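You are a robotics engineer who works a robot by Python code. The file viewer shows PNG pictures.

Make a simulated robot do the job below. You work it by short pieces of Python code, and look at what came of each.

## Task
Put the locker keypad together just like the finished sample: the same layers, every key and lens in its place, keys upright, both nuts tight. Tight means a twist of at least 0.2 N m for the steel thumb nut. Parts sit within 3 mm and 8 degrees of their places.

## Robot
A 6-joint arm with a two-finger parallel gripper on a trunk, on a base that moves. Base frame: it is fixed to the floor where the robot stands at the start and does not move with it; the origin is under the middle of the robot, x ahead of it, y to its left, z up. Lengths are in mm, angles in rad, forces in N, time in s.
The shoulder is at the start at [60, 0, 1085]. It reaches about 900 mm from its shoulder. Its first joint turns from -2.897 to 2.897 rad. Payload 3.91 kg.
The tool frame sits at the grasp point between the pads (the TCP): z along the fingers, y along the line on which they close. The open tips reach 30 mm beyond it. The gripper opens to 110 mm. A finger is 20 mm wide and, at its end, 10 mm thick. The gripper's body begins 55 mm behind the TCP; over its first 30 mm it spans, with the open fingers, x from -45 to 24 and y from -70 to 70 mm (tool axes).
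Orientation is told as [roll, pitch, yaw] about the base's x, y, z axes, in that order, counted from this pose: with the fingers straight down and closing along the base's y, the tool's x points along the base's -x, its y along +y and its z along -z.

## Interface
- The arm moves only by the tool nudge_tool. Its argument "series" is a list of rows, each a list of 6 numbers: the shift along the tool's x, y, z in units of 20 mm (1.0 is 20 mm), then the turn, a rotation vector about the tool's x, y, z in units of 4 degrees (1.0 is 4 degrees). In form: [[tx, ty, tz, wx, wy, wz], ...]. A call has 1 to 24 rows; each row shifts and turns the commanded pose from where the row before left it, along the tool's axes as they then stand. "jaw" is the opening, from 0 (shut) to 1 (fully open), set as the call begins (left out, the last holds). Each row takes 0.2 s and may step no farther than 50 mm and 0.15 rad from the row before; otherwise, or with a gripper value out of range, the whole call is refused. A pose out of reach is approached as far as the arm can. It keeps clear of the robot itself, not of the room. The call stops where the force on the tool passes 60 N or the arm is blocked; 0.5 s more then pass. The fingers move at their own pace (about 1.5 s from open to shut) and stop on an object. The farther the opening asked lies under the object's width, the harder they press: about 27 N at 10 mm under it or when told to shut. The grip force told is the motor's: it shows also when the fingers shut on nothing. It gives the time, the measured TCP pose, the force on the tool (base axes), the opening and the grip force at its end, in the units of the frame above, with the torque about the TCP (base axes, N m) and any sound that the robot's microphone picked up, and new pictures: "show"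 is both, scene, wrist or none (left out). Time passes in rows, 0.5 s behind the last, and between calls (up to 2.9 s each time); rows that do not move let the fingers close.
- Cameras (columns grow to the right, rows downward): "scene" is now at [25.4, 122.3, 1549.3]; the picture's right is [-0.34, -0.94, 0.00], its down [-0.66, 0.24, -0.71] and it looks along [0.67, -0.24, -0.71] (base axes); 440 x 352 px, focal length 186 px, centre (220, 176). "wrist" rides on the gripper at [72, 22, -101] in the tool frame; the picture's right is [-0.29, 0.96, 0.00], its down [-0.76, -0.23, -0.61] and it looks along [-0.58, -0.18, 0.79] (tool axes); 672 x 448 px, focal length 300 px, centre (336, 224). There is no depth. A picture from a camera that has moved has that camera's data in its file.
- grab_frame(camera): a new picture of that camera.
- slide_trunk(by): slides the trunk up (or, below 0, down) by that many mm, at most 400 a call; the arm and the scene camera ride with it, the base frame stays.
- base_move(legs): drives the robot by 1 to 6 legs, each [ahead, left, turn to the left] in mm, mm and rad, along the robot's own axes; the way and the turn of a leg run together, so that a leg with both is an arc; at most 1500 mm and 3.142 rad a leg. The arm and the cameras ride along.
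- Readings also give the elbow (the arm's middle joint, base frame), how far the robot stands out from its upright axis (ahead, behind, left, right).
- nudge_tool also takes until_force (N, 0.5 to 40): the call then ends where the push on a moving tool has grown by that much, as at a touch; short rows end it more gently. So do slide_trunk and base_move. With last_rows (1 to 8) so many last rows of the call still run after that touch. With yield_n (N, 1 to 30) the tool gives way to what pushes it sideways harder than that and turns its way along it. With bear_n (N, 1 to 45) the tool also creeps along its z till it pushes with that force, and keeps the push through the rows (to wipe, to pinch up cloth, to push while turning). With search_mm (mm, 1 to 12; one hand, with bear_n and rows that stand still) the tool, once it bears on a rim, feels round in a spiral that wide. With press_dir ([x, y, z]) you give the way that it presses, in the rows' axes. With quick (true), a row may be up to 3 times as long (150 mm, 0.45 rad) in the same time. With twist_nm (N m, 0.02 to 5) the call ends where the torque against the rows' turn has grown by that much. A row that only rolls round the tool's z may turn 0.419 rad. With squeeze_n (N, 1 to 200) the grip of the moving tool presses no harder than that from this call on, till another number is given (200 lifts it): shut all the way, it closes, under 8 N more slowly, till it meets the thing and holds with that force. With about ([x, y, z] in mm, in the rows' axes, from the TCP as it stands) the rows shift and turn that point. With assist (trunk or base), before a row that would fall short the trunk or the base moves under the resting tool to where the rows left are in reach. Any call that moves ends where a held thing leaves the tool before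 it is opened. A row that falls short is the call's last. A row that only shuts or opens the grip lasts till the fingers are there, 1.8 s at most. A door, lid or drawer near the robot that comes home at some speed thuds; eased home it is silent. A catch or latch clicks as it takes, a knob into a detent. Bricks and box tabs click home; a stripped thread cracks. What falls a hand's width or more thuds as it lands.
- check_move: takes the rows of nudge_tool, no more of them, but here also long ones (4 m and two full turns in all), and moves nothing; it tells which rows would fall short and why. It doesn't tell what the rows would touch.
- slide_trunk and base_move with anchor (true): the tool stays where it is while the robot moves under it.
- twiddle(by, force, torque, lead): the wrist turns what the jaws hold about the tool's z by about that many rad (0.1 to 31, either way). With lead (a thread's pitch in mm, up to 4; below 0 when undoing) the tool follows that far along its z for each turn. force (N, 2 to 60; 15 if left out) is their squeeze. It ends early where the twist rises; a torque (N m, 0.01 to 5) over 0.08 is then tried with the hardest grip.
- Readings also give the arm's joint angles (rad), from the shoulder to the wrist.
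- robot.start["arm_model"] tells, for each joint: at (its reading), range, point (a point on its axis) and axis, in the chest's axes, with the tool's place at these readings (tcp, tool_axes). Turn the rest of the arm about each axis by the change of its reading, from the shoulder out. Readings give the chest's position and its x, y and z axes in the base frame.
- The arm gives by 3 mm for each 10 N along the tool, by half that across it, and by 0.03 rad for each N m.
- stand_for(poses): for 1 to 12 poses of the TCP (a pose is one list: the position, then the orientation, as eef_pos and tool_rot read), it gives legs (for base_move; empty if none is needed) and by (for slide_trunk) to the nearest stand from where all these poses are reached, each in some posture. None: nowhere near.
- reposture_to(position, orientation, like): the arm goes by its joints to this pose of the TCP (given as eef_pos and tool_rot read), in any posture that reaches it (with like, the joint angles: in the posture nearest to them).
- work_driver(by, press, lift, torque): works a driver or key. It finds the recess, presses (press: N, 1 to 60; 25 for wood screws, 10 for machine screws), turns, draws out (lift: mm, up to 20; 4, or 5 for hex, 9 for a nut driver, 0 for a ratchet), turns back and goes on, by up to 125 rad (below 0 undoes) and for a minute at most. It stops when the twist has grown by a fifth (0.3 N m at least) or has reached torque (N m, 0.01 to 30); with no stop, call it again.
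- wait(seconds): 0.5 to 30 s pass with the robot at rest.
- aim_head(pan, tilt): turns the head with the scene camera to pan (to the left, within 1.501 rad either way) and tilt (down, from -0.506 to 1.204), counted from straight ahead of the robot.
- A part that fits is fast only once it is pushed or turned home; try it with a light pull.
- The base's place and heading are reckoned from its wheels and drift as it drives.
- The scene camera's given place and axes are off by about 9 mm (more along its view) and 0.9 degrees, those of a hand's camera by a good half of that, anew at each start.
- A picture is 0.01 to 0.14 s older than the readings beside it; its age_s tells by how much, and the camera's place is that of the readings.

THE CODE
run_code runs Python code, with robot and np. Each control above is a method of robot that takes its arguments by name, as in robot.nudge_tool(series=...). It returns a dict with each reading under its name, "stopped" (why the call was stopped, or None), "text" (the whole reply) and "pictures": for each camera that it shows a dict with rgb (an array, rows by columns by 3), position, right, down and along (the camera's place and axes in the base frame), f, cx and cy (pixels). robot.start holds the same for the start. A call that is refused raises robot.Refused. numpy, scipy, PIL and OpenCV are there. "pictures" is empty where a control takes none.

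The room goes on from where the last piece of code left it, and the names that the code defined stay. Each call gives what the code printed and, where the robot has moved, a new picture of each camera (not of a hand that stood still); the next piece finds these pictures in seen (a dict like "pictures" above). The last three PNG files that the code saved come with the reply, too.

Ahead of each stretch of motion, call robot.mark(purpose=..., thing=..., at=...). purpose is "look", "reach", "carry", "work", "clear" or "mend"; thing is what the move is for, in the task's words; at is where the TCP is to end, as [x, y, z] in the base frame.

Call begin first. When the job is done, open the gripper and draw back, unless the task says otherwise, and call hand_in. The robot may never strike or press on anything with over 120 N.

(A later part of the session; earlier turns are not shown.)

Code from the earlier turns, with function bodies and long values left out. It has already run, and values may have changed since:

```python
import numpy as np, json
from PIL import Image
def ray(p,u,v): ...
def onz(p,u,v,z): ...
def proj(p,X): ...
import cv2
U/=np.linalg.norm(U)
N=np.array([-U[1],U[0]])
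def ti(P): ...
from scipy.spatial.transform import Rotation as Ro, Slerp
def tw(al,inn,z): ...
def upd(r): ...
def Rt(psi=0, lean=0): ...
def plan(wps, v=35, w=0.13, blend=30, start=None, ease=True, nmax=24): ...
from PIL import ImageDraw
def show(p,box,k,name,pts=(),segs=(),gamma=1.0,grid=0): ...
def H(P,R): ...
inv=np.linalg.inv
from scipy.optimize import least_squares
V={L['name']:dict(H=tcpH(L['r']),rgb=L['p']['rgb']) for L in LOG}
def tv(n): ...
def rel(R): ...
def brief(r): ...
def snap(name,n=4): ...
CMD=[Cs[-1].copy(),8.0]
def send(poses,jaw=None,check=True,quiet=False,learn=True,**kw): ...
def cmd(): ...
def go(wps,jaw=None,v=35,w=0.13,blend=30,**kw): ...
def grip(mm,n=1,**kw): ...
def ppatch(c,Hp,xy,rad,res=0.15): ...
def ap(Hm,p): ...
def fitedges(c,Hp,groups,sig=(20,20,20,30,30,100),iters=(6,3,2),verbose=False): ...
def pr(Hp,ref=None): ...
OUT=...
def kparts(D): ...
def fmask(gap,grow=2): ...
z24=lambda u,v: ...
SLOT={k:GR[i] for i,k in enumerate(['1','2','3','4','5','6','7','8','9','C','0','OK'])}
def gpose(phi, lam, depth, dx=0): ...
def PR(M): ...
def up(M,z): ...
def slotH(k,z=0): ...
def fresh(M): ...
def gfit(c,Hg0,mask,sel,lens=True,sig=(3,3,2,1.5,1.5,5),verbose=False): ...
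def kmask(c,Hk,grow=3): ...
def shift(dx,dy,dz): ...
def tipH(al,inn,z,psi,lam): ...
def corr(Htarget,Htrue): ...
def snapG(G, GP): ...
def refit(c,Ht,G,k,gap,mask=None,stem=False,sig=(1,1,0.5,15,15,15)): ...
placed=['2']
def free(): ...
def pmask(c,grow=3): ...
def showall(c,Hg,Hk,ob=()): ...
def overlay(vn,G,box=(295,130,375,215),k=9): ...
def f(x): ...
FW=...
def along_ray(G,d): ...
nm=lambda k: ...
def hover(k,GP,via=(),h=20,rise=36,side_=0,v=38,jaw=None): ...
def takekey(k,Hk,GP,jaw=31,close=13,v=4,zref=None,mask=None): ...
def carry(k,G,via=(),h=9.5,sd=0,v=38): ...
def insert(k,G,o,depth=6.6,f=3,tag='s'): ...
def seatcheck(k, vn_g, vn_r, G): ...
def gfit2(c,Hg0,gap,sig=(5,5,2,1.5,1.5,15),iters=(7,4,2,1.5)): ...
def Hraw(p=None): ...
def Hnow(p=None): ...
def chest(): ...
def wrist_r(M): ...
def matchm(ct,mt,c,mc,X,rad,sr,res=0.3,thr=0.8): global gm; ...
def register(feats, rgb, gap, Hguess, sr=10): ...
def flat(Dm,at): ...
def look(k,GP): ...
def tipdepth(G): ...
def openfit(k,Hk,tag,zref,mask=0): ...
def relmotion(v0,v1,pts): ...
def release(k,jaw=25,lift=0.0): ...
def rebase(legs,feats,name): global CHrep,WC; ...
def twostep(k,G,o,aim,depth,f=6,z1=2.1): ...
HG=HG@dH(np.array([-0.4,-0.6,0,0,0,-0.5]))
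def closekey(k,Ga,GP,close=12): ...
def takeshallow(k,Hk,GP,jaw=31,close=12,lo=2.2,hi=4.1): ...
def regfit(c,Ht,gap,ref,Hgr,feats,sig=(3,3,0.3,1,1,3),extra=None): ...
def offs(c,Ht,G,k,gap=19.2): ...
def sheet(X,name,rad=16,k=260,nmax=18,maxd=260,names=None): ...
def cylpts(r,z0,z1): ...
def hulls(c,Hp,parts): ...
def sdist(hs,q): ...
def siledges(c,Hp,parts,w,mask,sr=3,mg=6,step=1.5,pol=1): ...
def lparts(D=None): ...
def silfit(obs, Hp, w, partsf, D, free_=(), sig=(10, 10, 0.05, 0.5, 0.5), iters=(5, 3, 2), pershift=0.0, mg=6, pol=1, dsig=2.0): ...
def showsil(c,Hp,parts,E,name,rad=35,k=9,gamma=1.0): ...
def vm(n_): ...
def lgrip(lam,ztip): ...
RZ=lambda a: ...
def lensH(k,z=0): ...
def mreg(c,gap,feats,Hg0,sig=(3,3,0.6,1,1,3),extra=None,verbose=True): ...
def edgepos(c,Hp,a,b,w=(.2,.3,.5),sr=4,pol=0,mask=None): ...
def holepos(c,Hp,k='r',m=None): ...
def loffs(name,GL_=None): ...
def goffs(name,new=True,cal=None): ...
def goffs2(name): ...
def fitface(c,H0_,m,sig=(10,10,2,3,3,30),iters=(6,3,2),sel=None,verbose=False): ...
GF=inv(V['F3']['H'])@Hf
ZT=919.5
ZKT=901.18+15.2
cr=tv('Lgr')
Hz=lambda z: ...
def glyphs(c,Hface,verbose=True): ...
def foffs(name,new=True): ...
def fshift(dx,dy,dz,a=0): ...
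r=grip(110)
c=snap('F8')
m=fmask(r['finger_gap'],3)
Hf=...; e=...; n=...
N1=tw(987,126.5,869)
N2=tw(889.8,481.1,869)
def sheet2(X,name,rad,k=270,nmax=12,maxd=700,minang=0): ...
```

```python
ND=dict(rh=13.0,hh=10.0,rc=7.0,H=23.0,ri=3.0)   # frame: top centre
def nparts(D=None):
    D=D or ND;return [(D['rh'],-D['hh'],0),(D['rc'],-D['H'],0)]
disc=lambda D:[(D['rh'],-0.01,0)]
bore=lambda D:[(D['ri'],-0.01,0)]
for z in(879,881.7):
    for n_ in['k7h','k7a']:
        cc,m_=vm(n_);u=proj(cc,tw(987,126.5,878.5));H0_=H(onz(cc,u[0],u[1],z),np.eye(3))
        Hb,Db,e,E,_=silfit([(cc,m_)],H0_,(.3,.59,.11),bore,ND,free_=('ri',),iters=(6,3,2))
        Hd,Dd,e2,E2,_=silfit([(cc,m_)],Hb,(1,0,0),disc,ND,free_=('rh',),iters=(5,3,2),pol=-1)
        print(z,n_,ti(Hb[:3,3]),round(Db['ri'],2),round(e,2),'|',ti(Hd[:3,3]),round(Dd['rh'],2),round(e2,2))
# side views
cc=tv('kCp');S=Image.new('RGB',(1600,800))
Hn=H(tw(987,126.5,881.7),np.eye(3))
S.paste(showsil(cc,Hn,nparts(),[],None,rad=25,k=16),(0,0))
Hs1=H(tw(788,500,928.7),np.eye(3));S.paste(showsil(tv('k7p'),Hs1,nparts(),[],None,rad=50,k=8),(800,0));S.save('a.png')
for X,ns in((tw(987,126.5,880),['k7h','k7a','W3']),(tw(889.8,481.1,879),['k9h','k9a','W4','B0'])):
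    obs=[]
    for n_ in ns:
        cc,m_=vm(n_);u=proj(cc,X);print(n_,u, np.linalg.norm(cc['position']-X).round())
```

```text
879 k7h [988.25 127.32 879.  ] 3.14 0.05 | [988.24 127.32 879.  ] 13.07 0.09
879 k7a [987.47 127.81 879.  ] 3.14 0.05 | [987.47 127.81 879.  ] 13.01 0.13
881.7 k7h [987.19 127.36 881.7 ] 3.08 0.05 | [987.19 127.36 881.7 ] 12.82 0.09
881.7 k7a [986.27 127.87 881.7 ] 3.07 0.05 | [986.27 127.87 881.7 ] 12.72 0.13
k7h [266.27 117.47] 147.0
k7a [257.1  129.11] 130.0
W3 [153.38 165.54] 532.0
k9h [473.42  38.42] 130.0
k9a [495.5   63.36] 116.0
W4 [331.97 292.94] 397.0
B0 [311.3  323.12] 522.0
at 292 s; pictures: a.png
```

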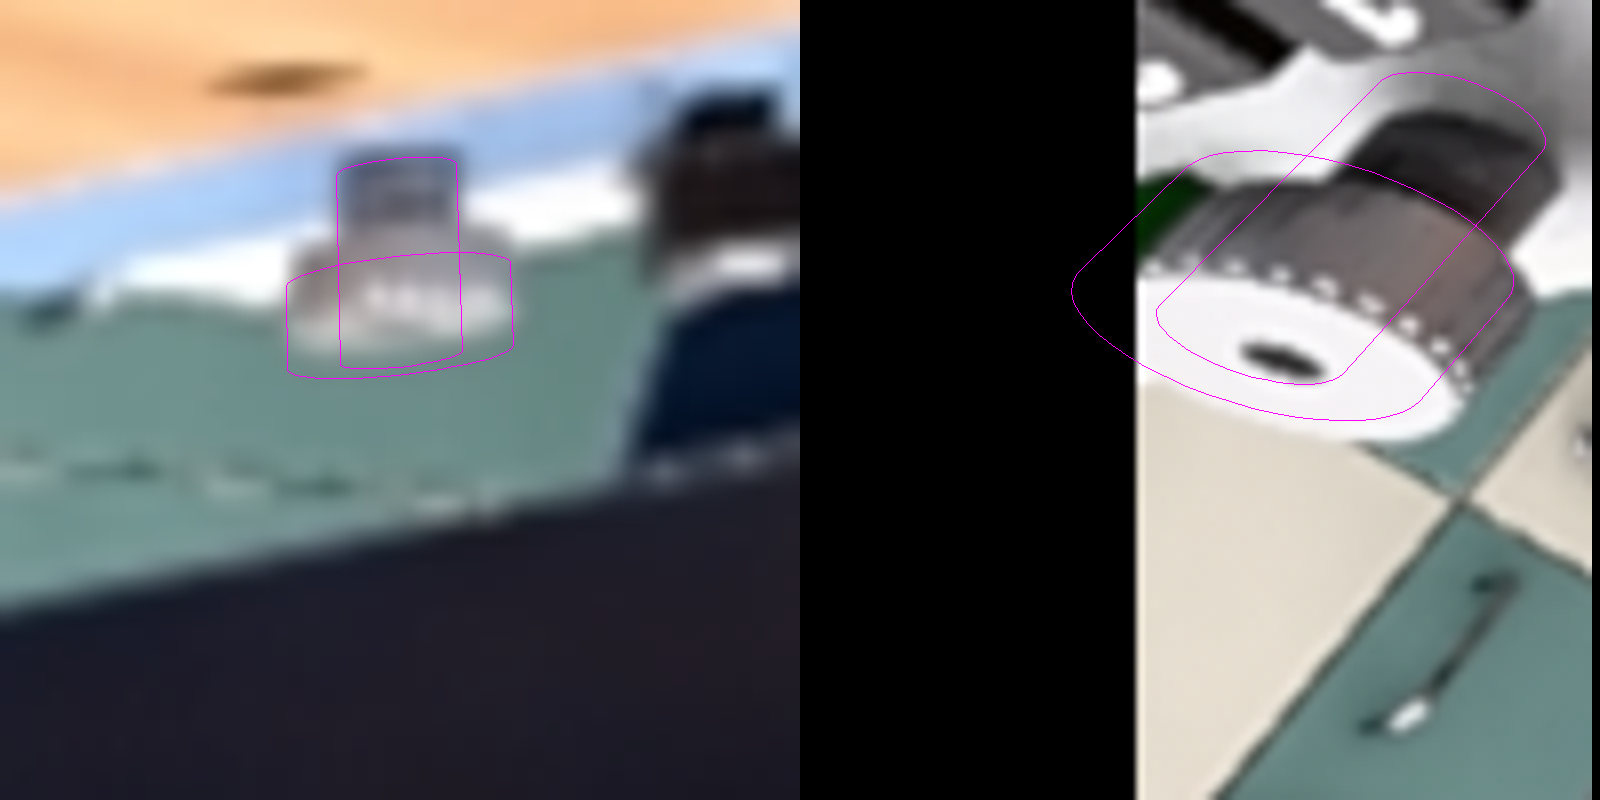

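```python
ND=dict(rh=13.0,hh=10.0,rc=7.2,H=21.0,ri=3.12)
HN1=H(tw(987.5,127.5,879.7),np.eye(3))
def ngrip(Hn,R,depth=6.5): return fresh(H(Hn[:3,3]+(depth-30)*R[:,2]+0.3*R[:,1],R))
Hgp=ngrip(HN1,Rt(0.64,0));print(ti(Hgp[:3,3]),wrist_r(Hgp))
P,R=cmd()
r=go([(P+[0,0,34]-4*np.r_[N,0],R)],v=18,quiet=True)
c=snap('F9');show(c,(120,0,520,340),3.2,'b.png')
robot.mark(purpose="reach",thing="first thumb nut",at=[*Hgp[:3,3]])
P,R=cmd()
r=go([(P+[0,0,14]-25*np.r_[N,0]+20*np.r_[U,0],R),PR(up(Hgp,76)),PR(up(Hgp,22))],v=38,w=0.14,blend=25,jaw=42)
c=snap('N1h');m=fmask(r['finger_gap'],2)
def nutfit(c,Hn,m,zfree=False,iters=(8,4,2)):
    Hb,Db,e,E,_=silfit([(c,m)],Hn,(1,0,0),disc,ND,sig=(10,10,0.02,.5,.5),iters=iters,pol=-1,mg=8)
    Hb2,Db,e2,E2,_=silfit([(c,m)],Hb,(.3,.59,.11),bore,ND,sig=(10,10,0.02,.5,.5),iters=(3,2))
    Hz_,_,e3,_,_=silfit([(c,m)],Hb,(1,0,0),disc,ND,sig=(10,10,5,.5,.5),iters=(2,),pol=-1,mg=8)
    print('disc',ti(Hb[:3,3]),round(e,2),len(E[0]),'bore',ti(Hb2[:3,3]),round(e2,2),len(E2[0]),'free z',ti(Hz_[:3,3]))
    u=proj(c,Hb2[:3,3]);sg=[]
    for vs,_ in hulls(c,Hb2,nparts()+bore(ND)): sg+=[(vs[i],vs[(i+1)%len(vs)]) for i in range(len(vs))]
    show(c,(u[0]-55,u[1]-60,u[0]+55,u[1]+50),7,'a.png',pts=np.r_[E[0],E2[0]],segs=sg);return Hb2
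Hn=nutfit(c,HN1,m)
```

```text
[987.26 127.32 903.2 ] 601.6205990310318
t 297.7 T [986.03 128.7  925.27] psi,leanU,leanN 0.6387 -0.0009 -0.0018 F(U,N,z) [-0.04 -0.2  -0.2 ] M [ 0.03  0.   -0.02] gap 42.2 0.0 stop None q4 0.920 q7 -1.58
  err UNz [-1.23  1.38  0.07] rot [-1.77  0.95 -1.34]
disc [987.81 126.96 879.69] 0.13 104 bore [987.83 126.96 879.69] 0.13 25 free z [987.72 127.21 879.15]
at 298 s; pictures: scene, wrist, b.png, a.png
```

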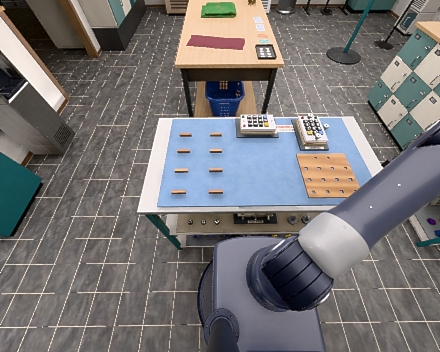

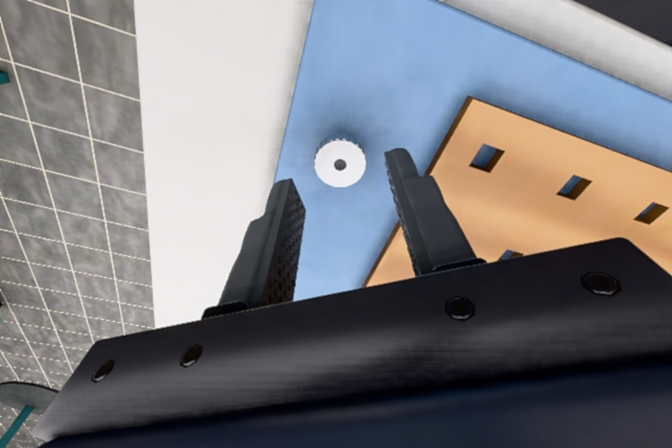

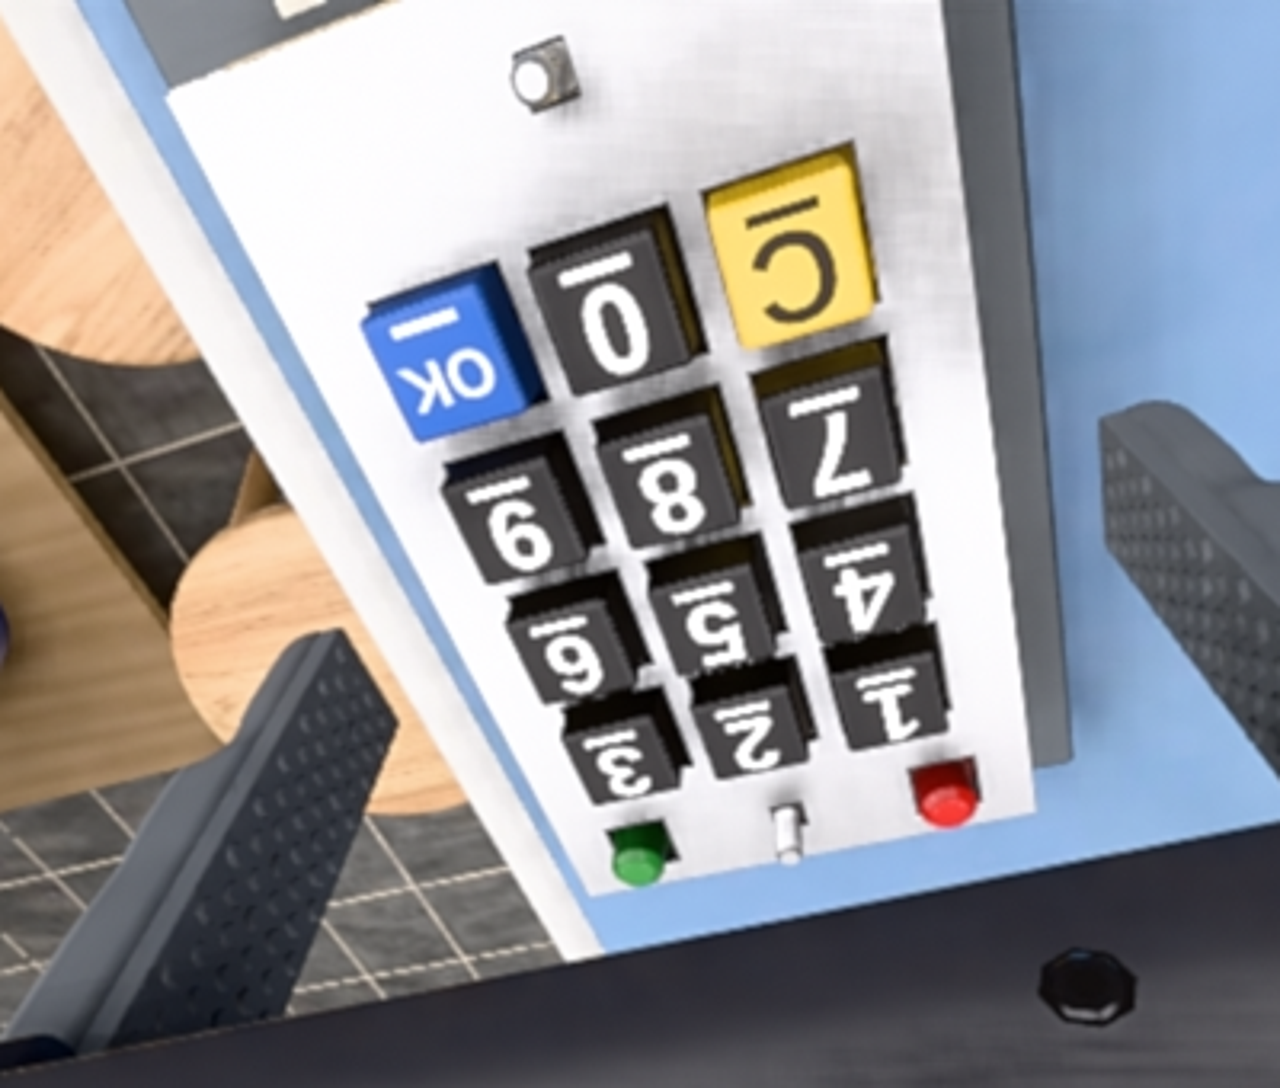

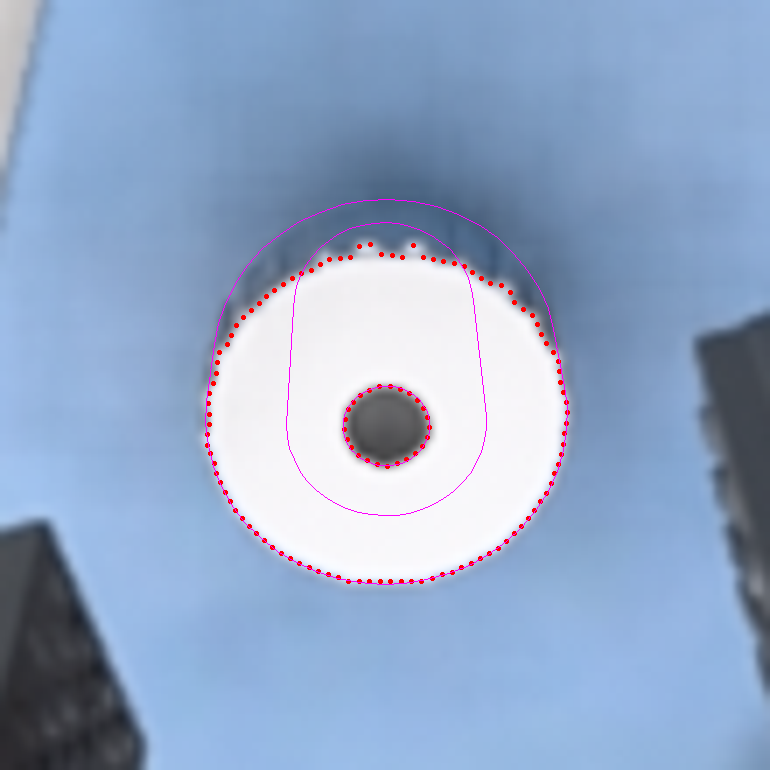

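```python
ND['H']=20.3
cN=tv('N1h');u=proj(cN,Hn[:3,3]);HN1=H(onz(cN,u[0],u[1],879.0),np.eye(3));print(ti(HN1[:3,3]))
Hc_=corr(ngrip(HN1,Rt(0.64,0)),V['N1h']['H']);dz=CMD[0][2,3]-Hc_[2,3]
r=send(plan([PR(up(Hc_,dz*0.55)),PR(Hc_)],v=6,blend=2,start=cmd()),jaw=35,until_force=6)
c=snap('N1a');m=fmask(r['finger_gap'],2);Hn=nutfit(c,HN1,m,iters=(5,3,2));print('in tool',(inv(V['N1a']['H'])@Hn)[:3,3])
```

```text
[987.71 127.27 879.  ]
t 299.3 T [987.73 126.88 901.97] psi,leanU,leanN 0.6382 -0.0015 -0.0024 F(U,N,z) [-0.57  0.72  0.8 ] M [ 0.02 -0.   -0.02] gap 35.1 0.0 stop None q4 0.916 q7 -1.58
  err UNz [-0.79  0.98 -0.46] rot [-3.94  2.33 -2.93]
disc [988.51 126.7  878.98] 0.13 114 bore [988.51 126.65 878.98] 0.18 28 free z [988.39 126.97 878.48]
in tool [ 0.62 -0.54 22.99]
at 299 s; pictures: scene, wrist, a.png
```

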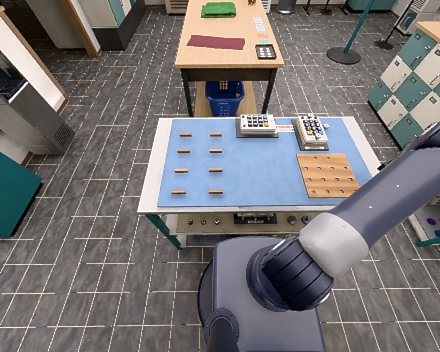

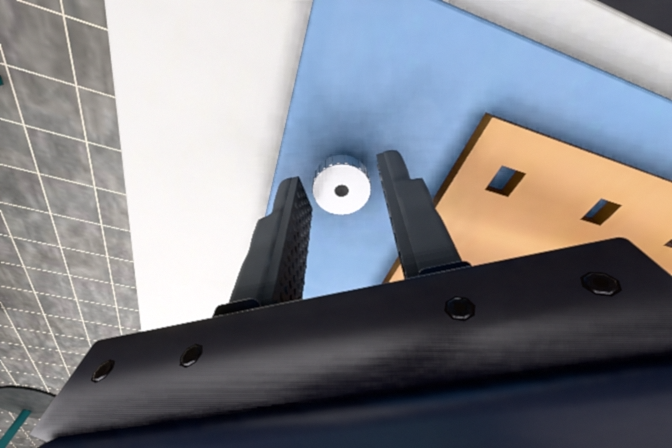

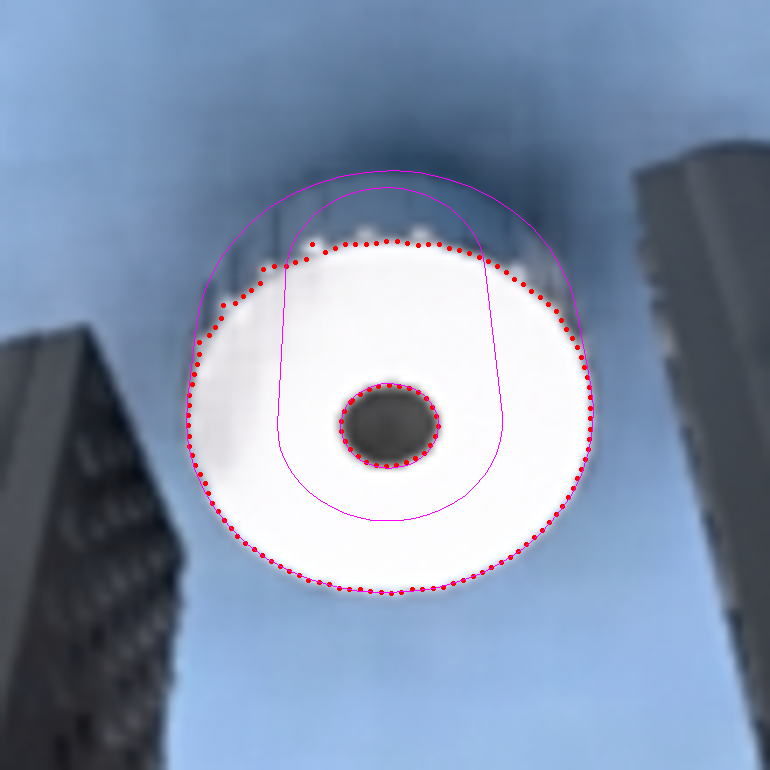

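```python
r=grip(17)
c=snap('N1g');m=fmask(r['finger_gap'],1);Hn=nutfit(c,Hn,m,iters=(4,3,2));Ht=V['N1g']['H']
GN=inv(Ht)@Hn;print('in tool',GN[:3,3],'axis',GN[:3,2])
# the studs, from the last view over the finished face
c9=tv('F9');S=Image.new('RGB',(1200,600))
for i,y_ in enumerate((71,-71)): S.paste(Image.fromarray(np.clip(ppatch(c9,Hz(ZT),(0,y_),7.5,0.025),0,255).astype(np.uint8)),(600*i,0))
S.save('b.png');x=glyphs(c9,None)
```

```text
t 299.9 T [988.18 126.84 903.21] psi,leanU,leanN 0.6391 -0.0029 -0.0024 F(U,N,z) [0.1 1.  0.5] M [-0.02  0.02  0.02] gap 25.3 21.7 stop None q4 0.913 q7 -1.58
  | mean force: [0.09, 0.06, -0.32]
  err UNz [-0.24  0.81  0.83] rot [-3.44  3.47 -1.69]
disc [987.98 127.32 878.99] 0.1 73 bore [988.04 127.28 878.98] 0.11 27 free z [988.05 127.2  879.24]
in tool [-0.44 -0.25 24.22] axis [ 0.  0. -1.]
0 [0.3  0.06] 0.99
OK [0.51 0.23] 0.96
7 [0.18 0.09] 0.99
8 [0.35 0.19] 0.98
9 [0.48 0.27] 0.98
4 [0.05 0.27] 0.97
5 [0.19 0.33] 0.98
6 [0.38 0.31] 0.97
keys shift, yaw, scale [0.27 0.25] [2.8 4.9]
at 300 s; pictures: scene, wrist, a.png, b.png
```

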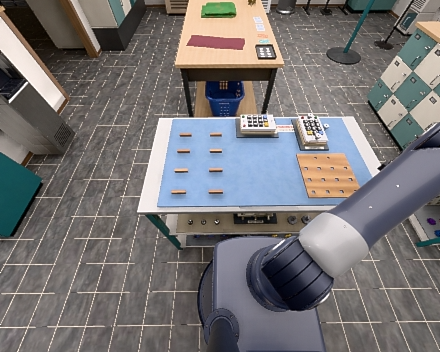

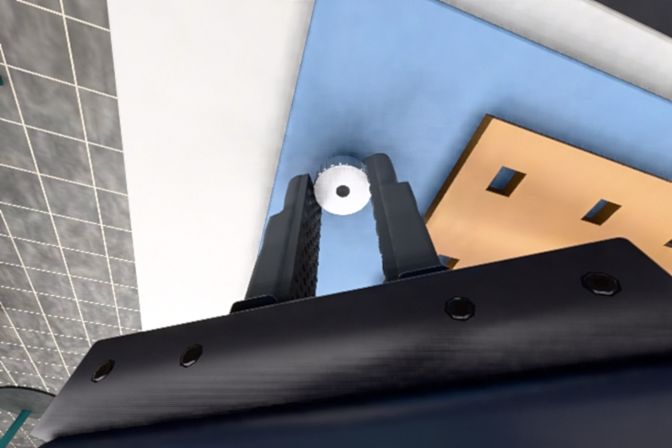

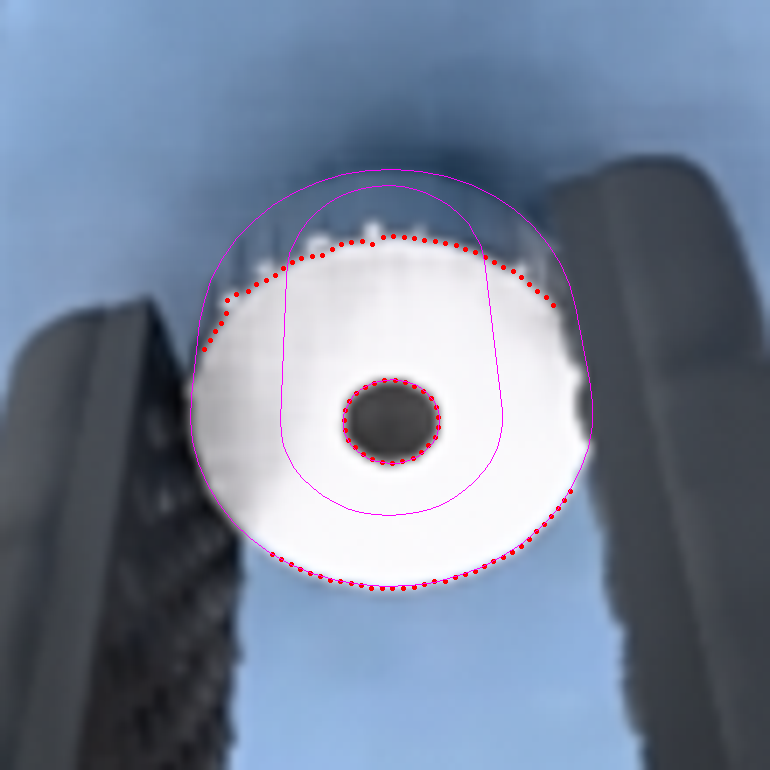

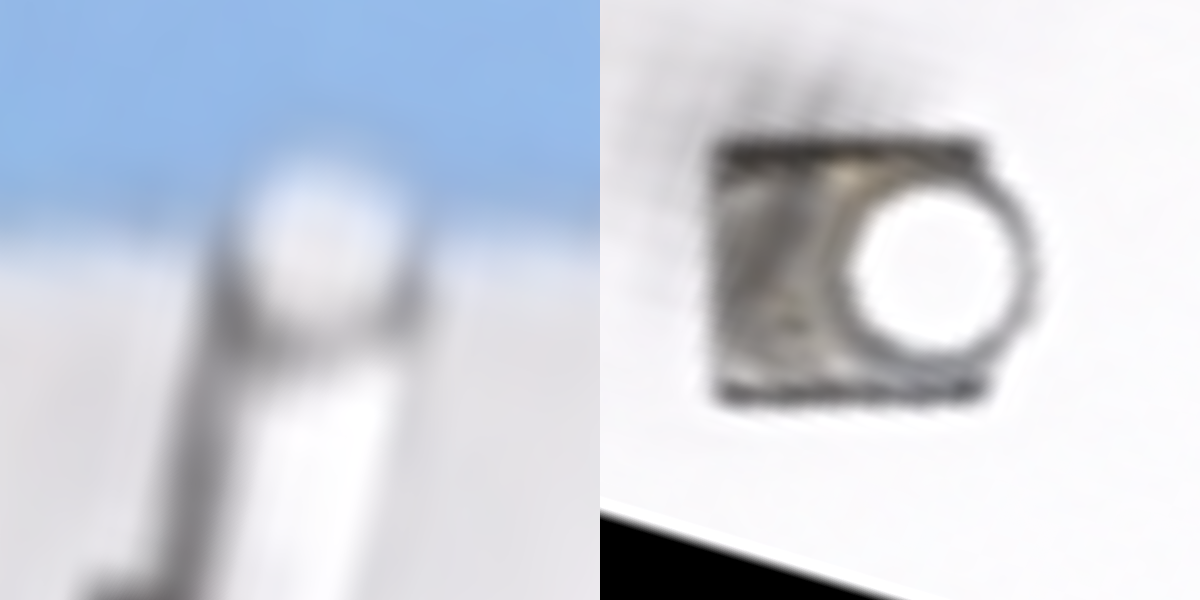

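```python
STUD={'A':np.array([0.35,71.75]),'B':np.array([0.75,-70.35])}   # in the shell frame, as seen in view Lgr
GN=H(GN[:3,3],np.diag([1.,-1,-1]))
def nutpose(s,h,psi,lean):
    X=ap(Hz(ZT),[*STUD[s],h]);d=X[:2]-ap(chest(),[59.8,0,0])[:2];d/=np.linalg.norm(d)
    R=Ro.from_rotvec(np.array([d[1],-d[0],0])*lean).as_matrix()@Rt(psi,0);return fresh(H(X-R@(GN[:3,3]+[0,0,ND['H']]),R))
Hpre=nutpose('A',5,1.59,0.03);print(ti(Hpre[:3,3]),rel(Hpre[:3,:3]),wrist_r(Hpre),wrist_r(up(Hpre,18)))
P,R=cmd();Hv=up(Hpre,19);Hv[:3,3]+=-3*np.r_[N,0]
ps=[(P+[0,0,4],R)]+plan([(P+[0,0,88],R),PR(Hv),PR(Hpre)],v=38,w=0.14,blend=20,start=(P+[0,0,4],R));print(len(ps),max(wrist_r(H(*p_)) for p_ in ps))
robot.mark(purpose="carry",thing="first thumb nut",at=[*up(Hpre,-6)[:3,3]])
r=send(ps)
def glyphs(c,keys=('1','2','3','4','5','6','7','8','9','0','OK'),verbose=True,m=None,ref=None,scale=True):
    A_,B_=[],[];ref=ref or cr
    for k in keys:
        xy=SLOT[k][:2]+[0,1.5];uv=proj(c,ap(Hz(ZKT),[[xy[0]+a,xy[1]+b,0] for a in(-5.5,0,5.5) for b in(-5.5,0,5.5)]))
        if uv[:,0].min()<1 or uv[:,1].min()<1 or uv[:,0].max()>670 or uv[:,1].max()>446: continue
        if m is not None and m[uv[:,1].astype(int),uv[:,0].astype(int)].any(): continue
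        t=ppatch(ref,Hz(ZKT),xy,4.5,0.15).mean(2);im=ppatch(c,Hz(ZKT),xy,8.1,0.15).mean(2)
        cc=cv2.matchTemplate(im,t,cv2.TM_CCOEFF_NORMED);j,i=np.unravel_index(cc.argmax(),cc.shape)
        if not(0<i<cc.shape[1]-1 and 0<j<cc.shape[0]-1) or cc.max()<0.85: continue
        di=0.5*(cc[j,i-1]-cc[j,i+1])/(cc[j,i-1]-2*cc[j,i]+cc[j,i+1]);dj=0.5*(cc[j-1,i]-cc[j+1,i])/(cc[j-1,i]-2*cc[j,i]+cc[j+1,i])
        d=np.array([i+di-(cc.shape[1]-1)/2,-(j+dj-(cc.shape[0]-1)/2)])*0.15;A_.append(xy);B_.append(d)
        if verbose: print(k,d.round(2),round(float(cc.max()),2),end='; ')
    A_,B_=np.array(A_),np.array(B_)
    F_=lambda x,A_:np.c_[x[0]-x[2]*A_[:,1]+x[3]*A_[:,0],x[1]+x[2]*A_[:,0]+x[3]*A_[:,1]]
    so=least_squares(lambda x:np.r_[(F_(x,A_)-B_).ravel()/0.12,x[2]/0.002,x[3]/0.003],np.zeros(4),loss='soft_l1');print('keys',len(A_),'shift, yaw, scale',so.x[:2],(so.x[2:]*1000).round(1));return lambda p:F_(so.x,np.array([p]))[0]
def noffs(name,s,new=True):
    c=snap(name) if new else tv(name);Ht=V[name]['H'];m=fmask(V[name]['r']['finger_gap'],1)
    Hb,_,e,E,_=silfit([(c,m)],Ht@GN,(.3,.59,.11),bore,ND,sig=(3,3,0.02,.5,.5),iters=(3,2));print('nut in tool',(inv(Ht)@Hb)[:3,3])
    mm=m.copy()
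    for vs,_ in hulls(c,Ht@GN,nparts()): cv2.fillConvexPoly(mm,np.round(vs-0.5).astype(np.int32),1)
    f_=glyphs(c,m=mm,verbose=False);st=STUD[s]+f_(STUD[s]);b=ap(inv(Hz(ZT)),ap(Ht@GN,[0,0,-ND['H']]));o=b-np.r_[st,0];print('stud',st,'collar from stud tip',o)
    Hs_=Hz(ZT)@H(np.r_[st,0],np.eye(3));sg=[]
    for vs,_ in hulls(c,Hs_,[(3,-13.7,0)])+hulls(c,Ht@GN,nparts()): sg+=[(vs[i],vs[(i+1)%len(vs)]) for i in range(len(vs))]
    S=Image.new('RGB',(1440,720));S.paste(show(c,(280,110,400,230),6,None,segs=sg),(0,0));S.paste(show(c,(280,110,400,230),6,None),(720,0));S.save('a.png');return o
o=noffs('N1p','A')
```

```text
[451.71 469.36 968.99] [ 1.59 -0.    0.03] 692.5425714099049 693.9527288423615
22 692.5425714099049
t 305.5 T [453.82 469.83 968.53] psi,leanU,leanN 1.5872 -0.0052 0.0289 F(U,N,z) [-1.1  -0.39 -0.2 ] M [ 0.02 -0.01  0.01] gap 24.7 21.1 stop None q4 0.164 q7 -1.52
  err UNz [ 2.1   0.47 -0.46] rot [-1.06  3.2  -2.79]
nut in tool [-0.49 -0.25 24.22]
keys 6 shift, yaw, scale [ 0.13 -0.29] [0.2 2.9]
stud [ 0.46 71.67] collar from stud tip [ 0.27 -1.89  4.54]
at 306 s; pictures: scene, wrist, a.png
```

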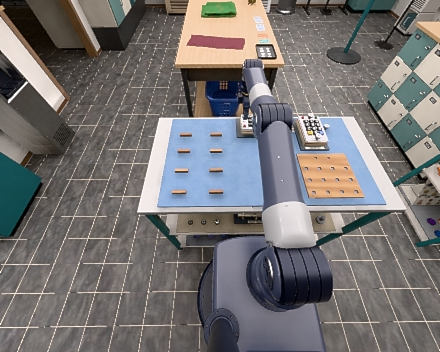

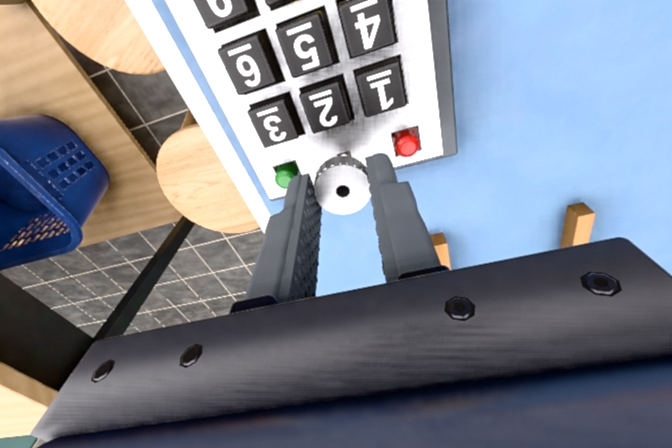

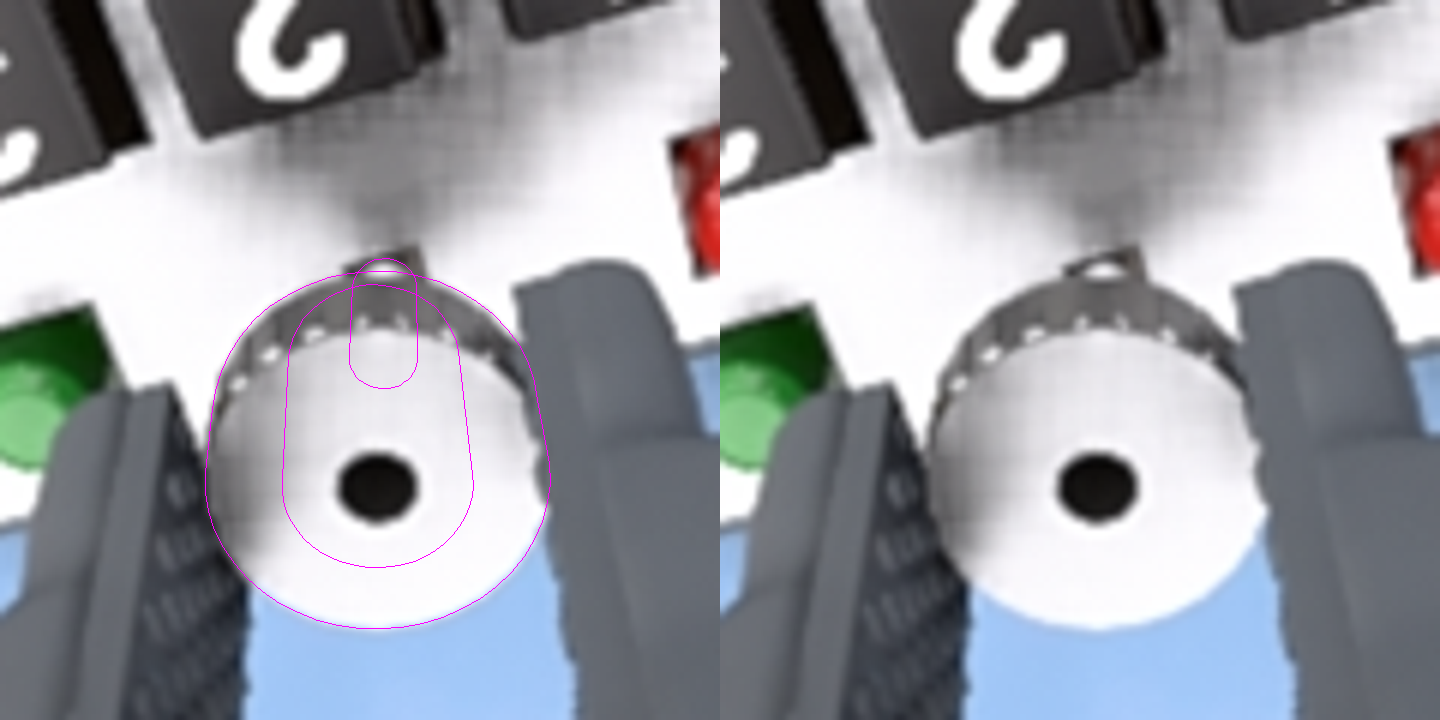

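```python
r=send([shift(-0.1,0.8,-0.7),shift(-0.15,1.1,-2.4)],learn=False)
o=noffs('N1q','A')
```

```text
t 306.4 T [450.34 469.19 965.93] psi,leanU,leanN 1.5862 -0.0047 0.0283 F(U,N,z) [-0.92  0.49 -0.6 ] M [ 0.01 -0.01  0.  ] gap 24.7 22.0 stop None q4 0.171 q7 -1.51
  err UNz [-0.54 -0.06 -0.61] rot [-1.53  2.3  -3.52]
nut in tool [-0.48 -0.25 24.22]
keys 5 shift, yaw, scale [-0.1   0.54] [-0.   2.3]
stud [ 0.25 72.45] collar from stud tip [-0.12  0.79  1.93]
at 306 s; pictures: scene, wrist, a.png
```

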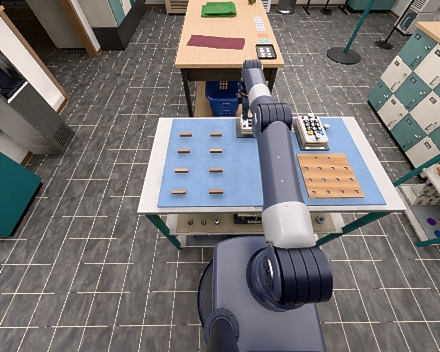

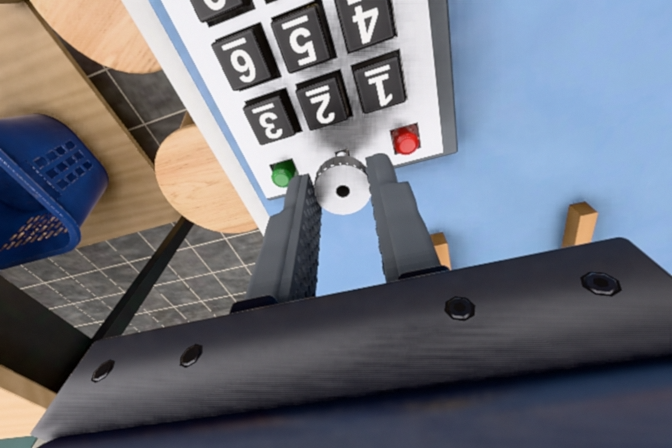

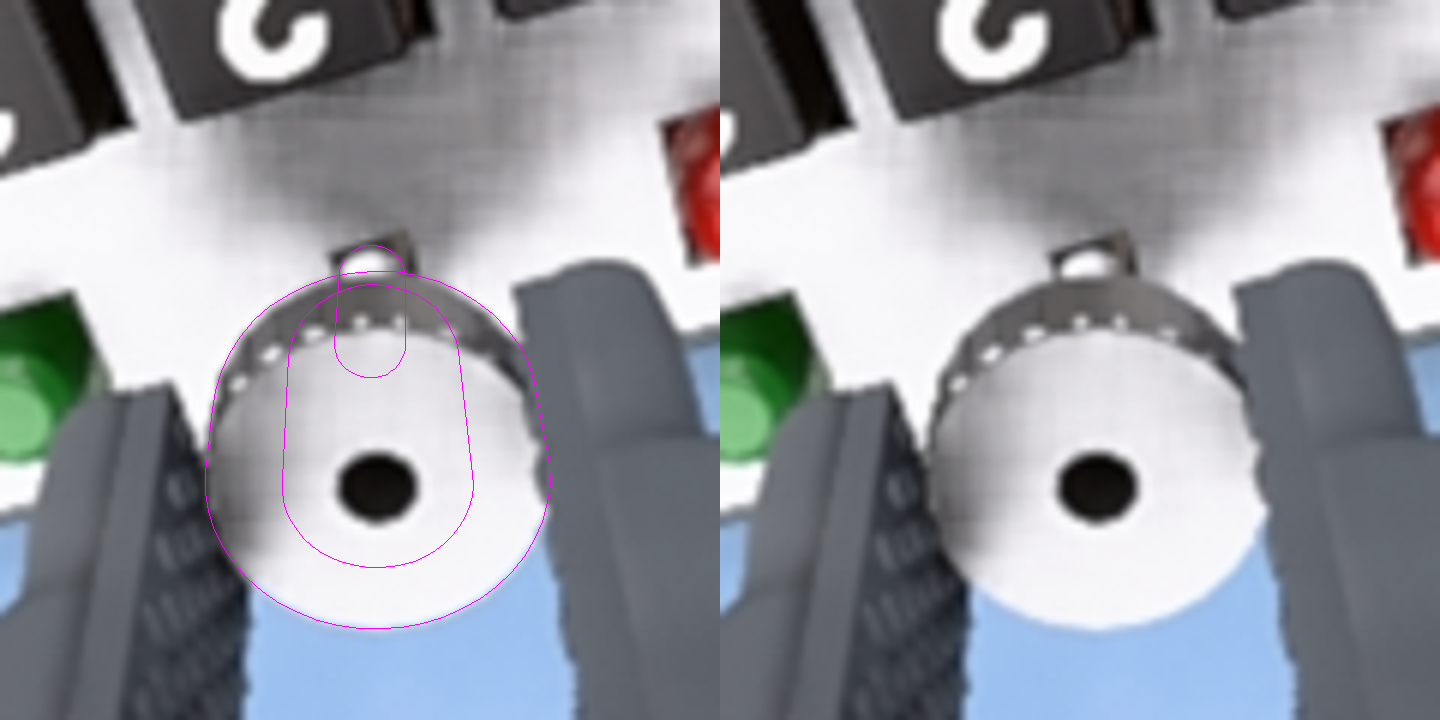

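```python
r=send([shift(0.05,-0.35,z) for z in(-0.5,-1.4,-2.4,-3.4,-4.4,-5.4,-6.4,-7.4)],learn=False,until_force=5)
o=noffs('N1s','A')
```

```text
t 308.3 T [451.03 469.53 959.1 ] psi,leanU,leanN 1.5914 0.0001 0.0270 F(U,N,z) [ 0.98 -0.7   0.2 ] M [-0.01 -0.04  0.  ] gap 24.7 21.4 stop None q4 0.175 q7 -1.52
  err UNz [-0.2   0.23 -0.04] rot [-2.8  -2.67  1.7 ]
nut in tool [-0.49 -0.25 24.22]
keys 5 shift, yaw, scale [0.14 0.3 ] [-0.3  1.1]
stud [ 0.51 72.13] collar from stud tip [-0.11  0.2  -4.9 ]
at 308 s; pictures: scene, wrist, a.png
```

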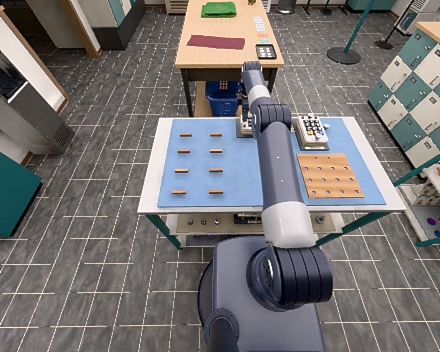

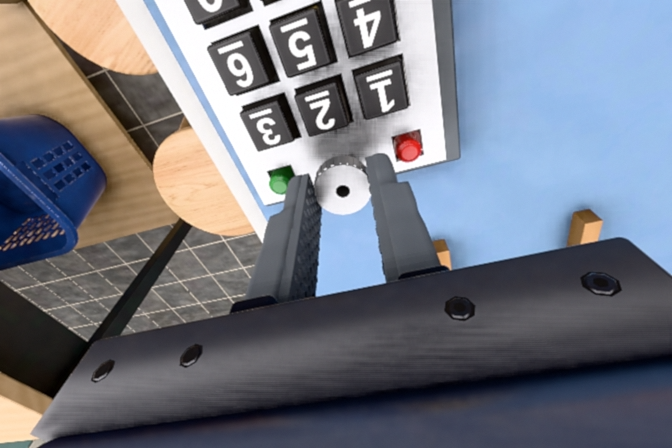

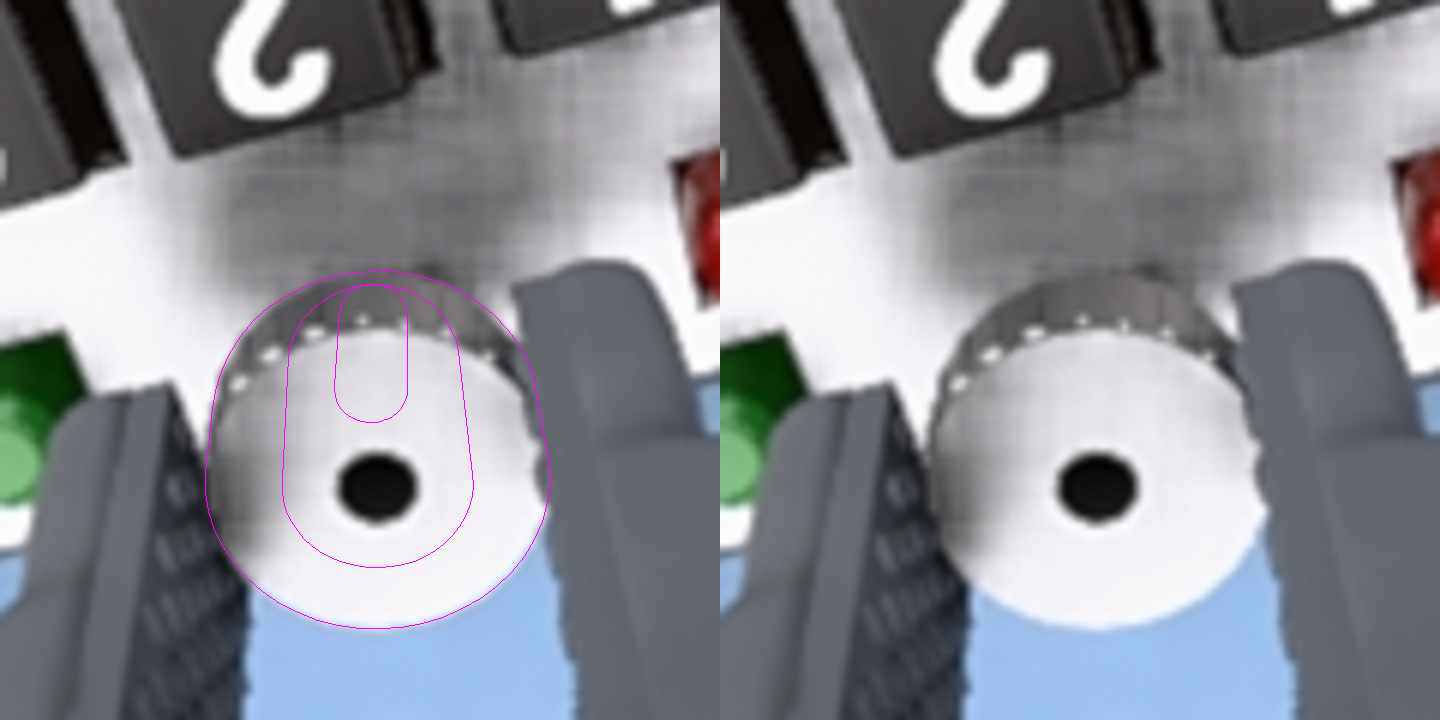

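```python
r=send([shift(0,0,z) for z in(-1,-2,-3,-4,-5,-6,-7,-8)],learn=False,until_force=5)
o=noffs('N1t','A')
```

```text
t 310.1 T [452.05 469.45 957.08] psi,leanU,leanN 1.5913 0.0003 0.0263 F(U,N,z) [2.67 0.08 0.5 ] M [-0.04 -0.06 -0.05] gap 24.7 21.5 stop stopped in row 6: the force on the tool changed by as much as was asked; the commanded pose now lies on the row's line, as far along as the tool got q4 0.169 q7 -1.52
  | stopped in row 6: the force on the tool changed by as much as was asked; the commanded pose now lies on the row's line, as far along as the tool got
nut in tool [-0.11 -0.27 24.22]
keys 6 shift, yaw, scale [-0.33 -0.26] [-0.4  2. ]
stud [ 0.05 71.63] collar from stud tip [ 0.22 -0.33 -6.92]
at 310 s; pictures: scene, wrist, a.png
```

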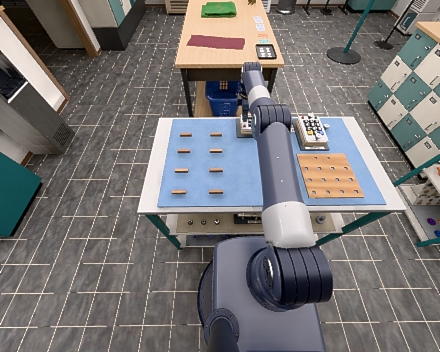

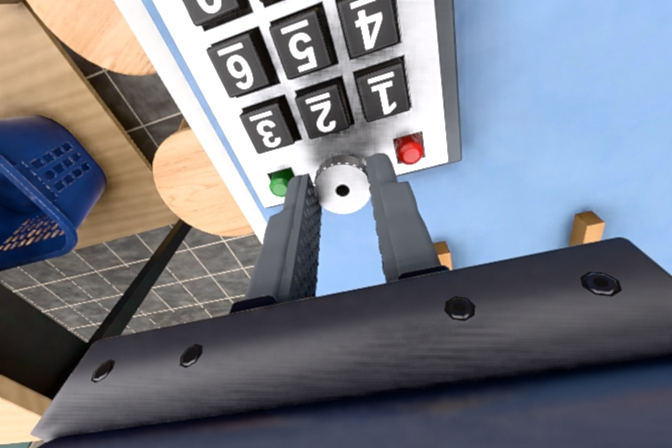

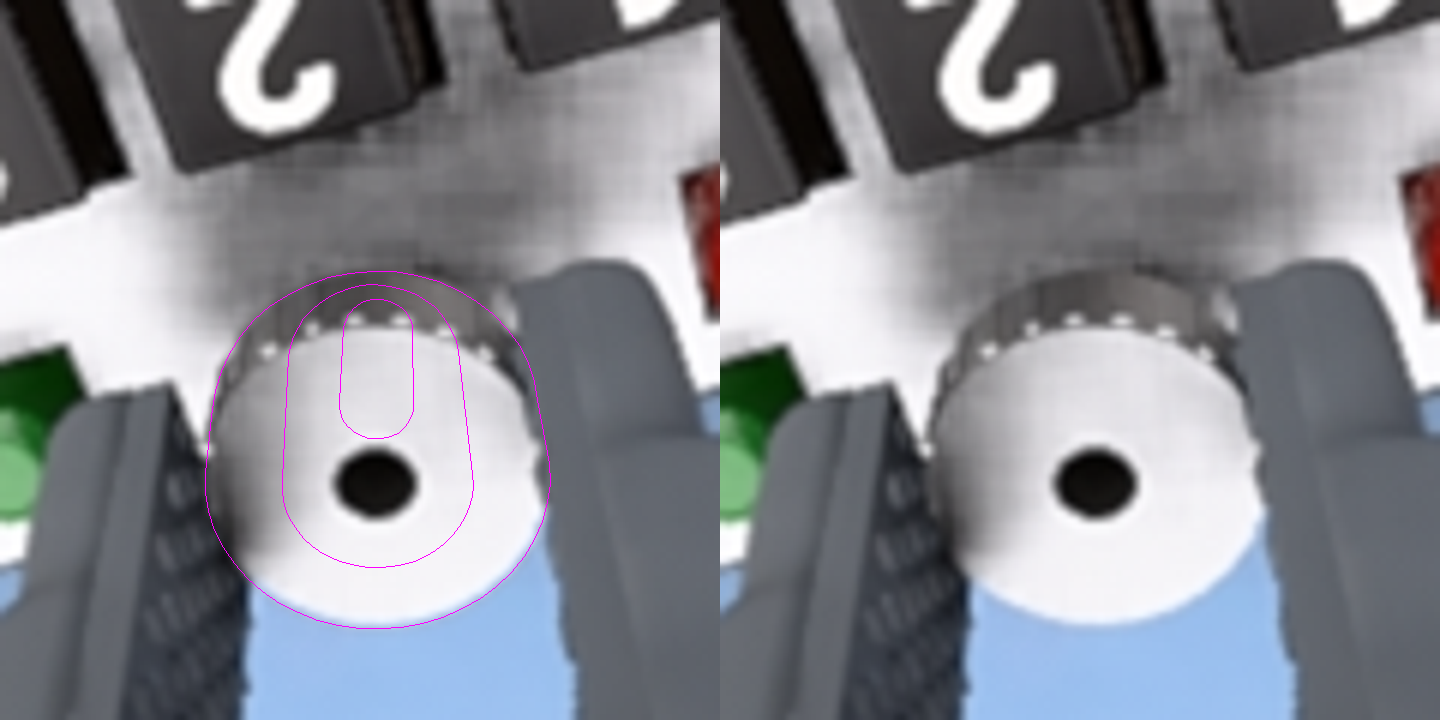

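```python
robot.mark(purpose="work",thing="first thumb nut",at=[*(cmd()[0]+[0,0,-6])])
def aftertw(r,name,s):
    upd(r);brief(r);CMD[0]=fresh(Hnow());CMD[1]=1.0
    c=snap(name);Ht=V[name]['H'];m=fmask(r['finger_gap'],1)
    X=ap(Hz(ZT),[*STUD[s],0]);H0_=H(np.r_[X[:2],Ht[2,3]-24.2],np.eye(3))
    Hb,_,e,E,_=silfit([(c,m)],H0_,(.3,.59,.11),bore,ND,sig=(5,5,0.02,.5,.5),iters=(6,3,2))
    mm=m.copy()
    for vs,_ in hulls(c,Hb,nparts()): cv2.fillConvexPoly(mm,np.round(vs-0.5).astype(np.int32),1)
    try: st=STUD[s]+glyphs(c,m=mm,verbose=False)(STUD[s])
    except Exception as ex: st=STUD[s];print('no keys')
    X=ap(Hz(ZT),[*st,0]);o_,d_=ray(c,*proj(c,Hb[:3,3]));t=((X[:2]-o_[:2])@d_[:2])/(d_[:2]@d_[:2]);Q=o_+t*d_
    print('nut top z %.2f'%Q[2],'miss %.2f'%np.linalg.norm(Q[:2]-X[:2]),'in tool',ap(inv(Ht),Q))
    show(c,(270,100,410,240),6,'a.png');return Q
Q=aftertw(robot.twiddle(by=6.3,force=15,torque=0.07,lead=1.0),'N1w1','A')
```

```text
t 328.3 T [450.98 469.92 956.46] psi,leanU,leanN -1.5663 0.0063 0.0336 F(U,N,z) [0.  0.  0.3] M [0.03 0.03 0.  ] gap 39.7 0.1 stop None q4 0.190 q7 1.64
  | mean force: [0.21, -0.14, -0.27]
  | fingers rolled: 6.301
  | strokes: 3
keys 3 shift, yaw, scale [-0.52  0.11] [-0.3  0.4]
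nut top z 931.08 miss 0.02 in tool [ 0.1  -0.36 25.38]
at 328 s; pictures: scene, wrist, a.png
```

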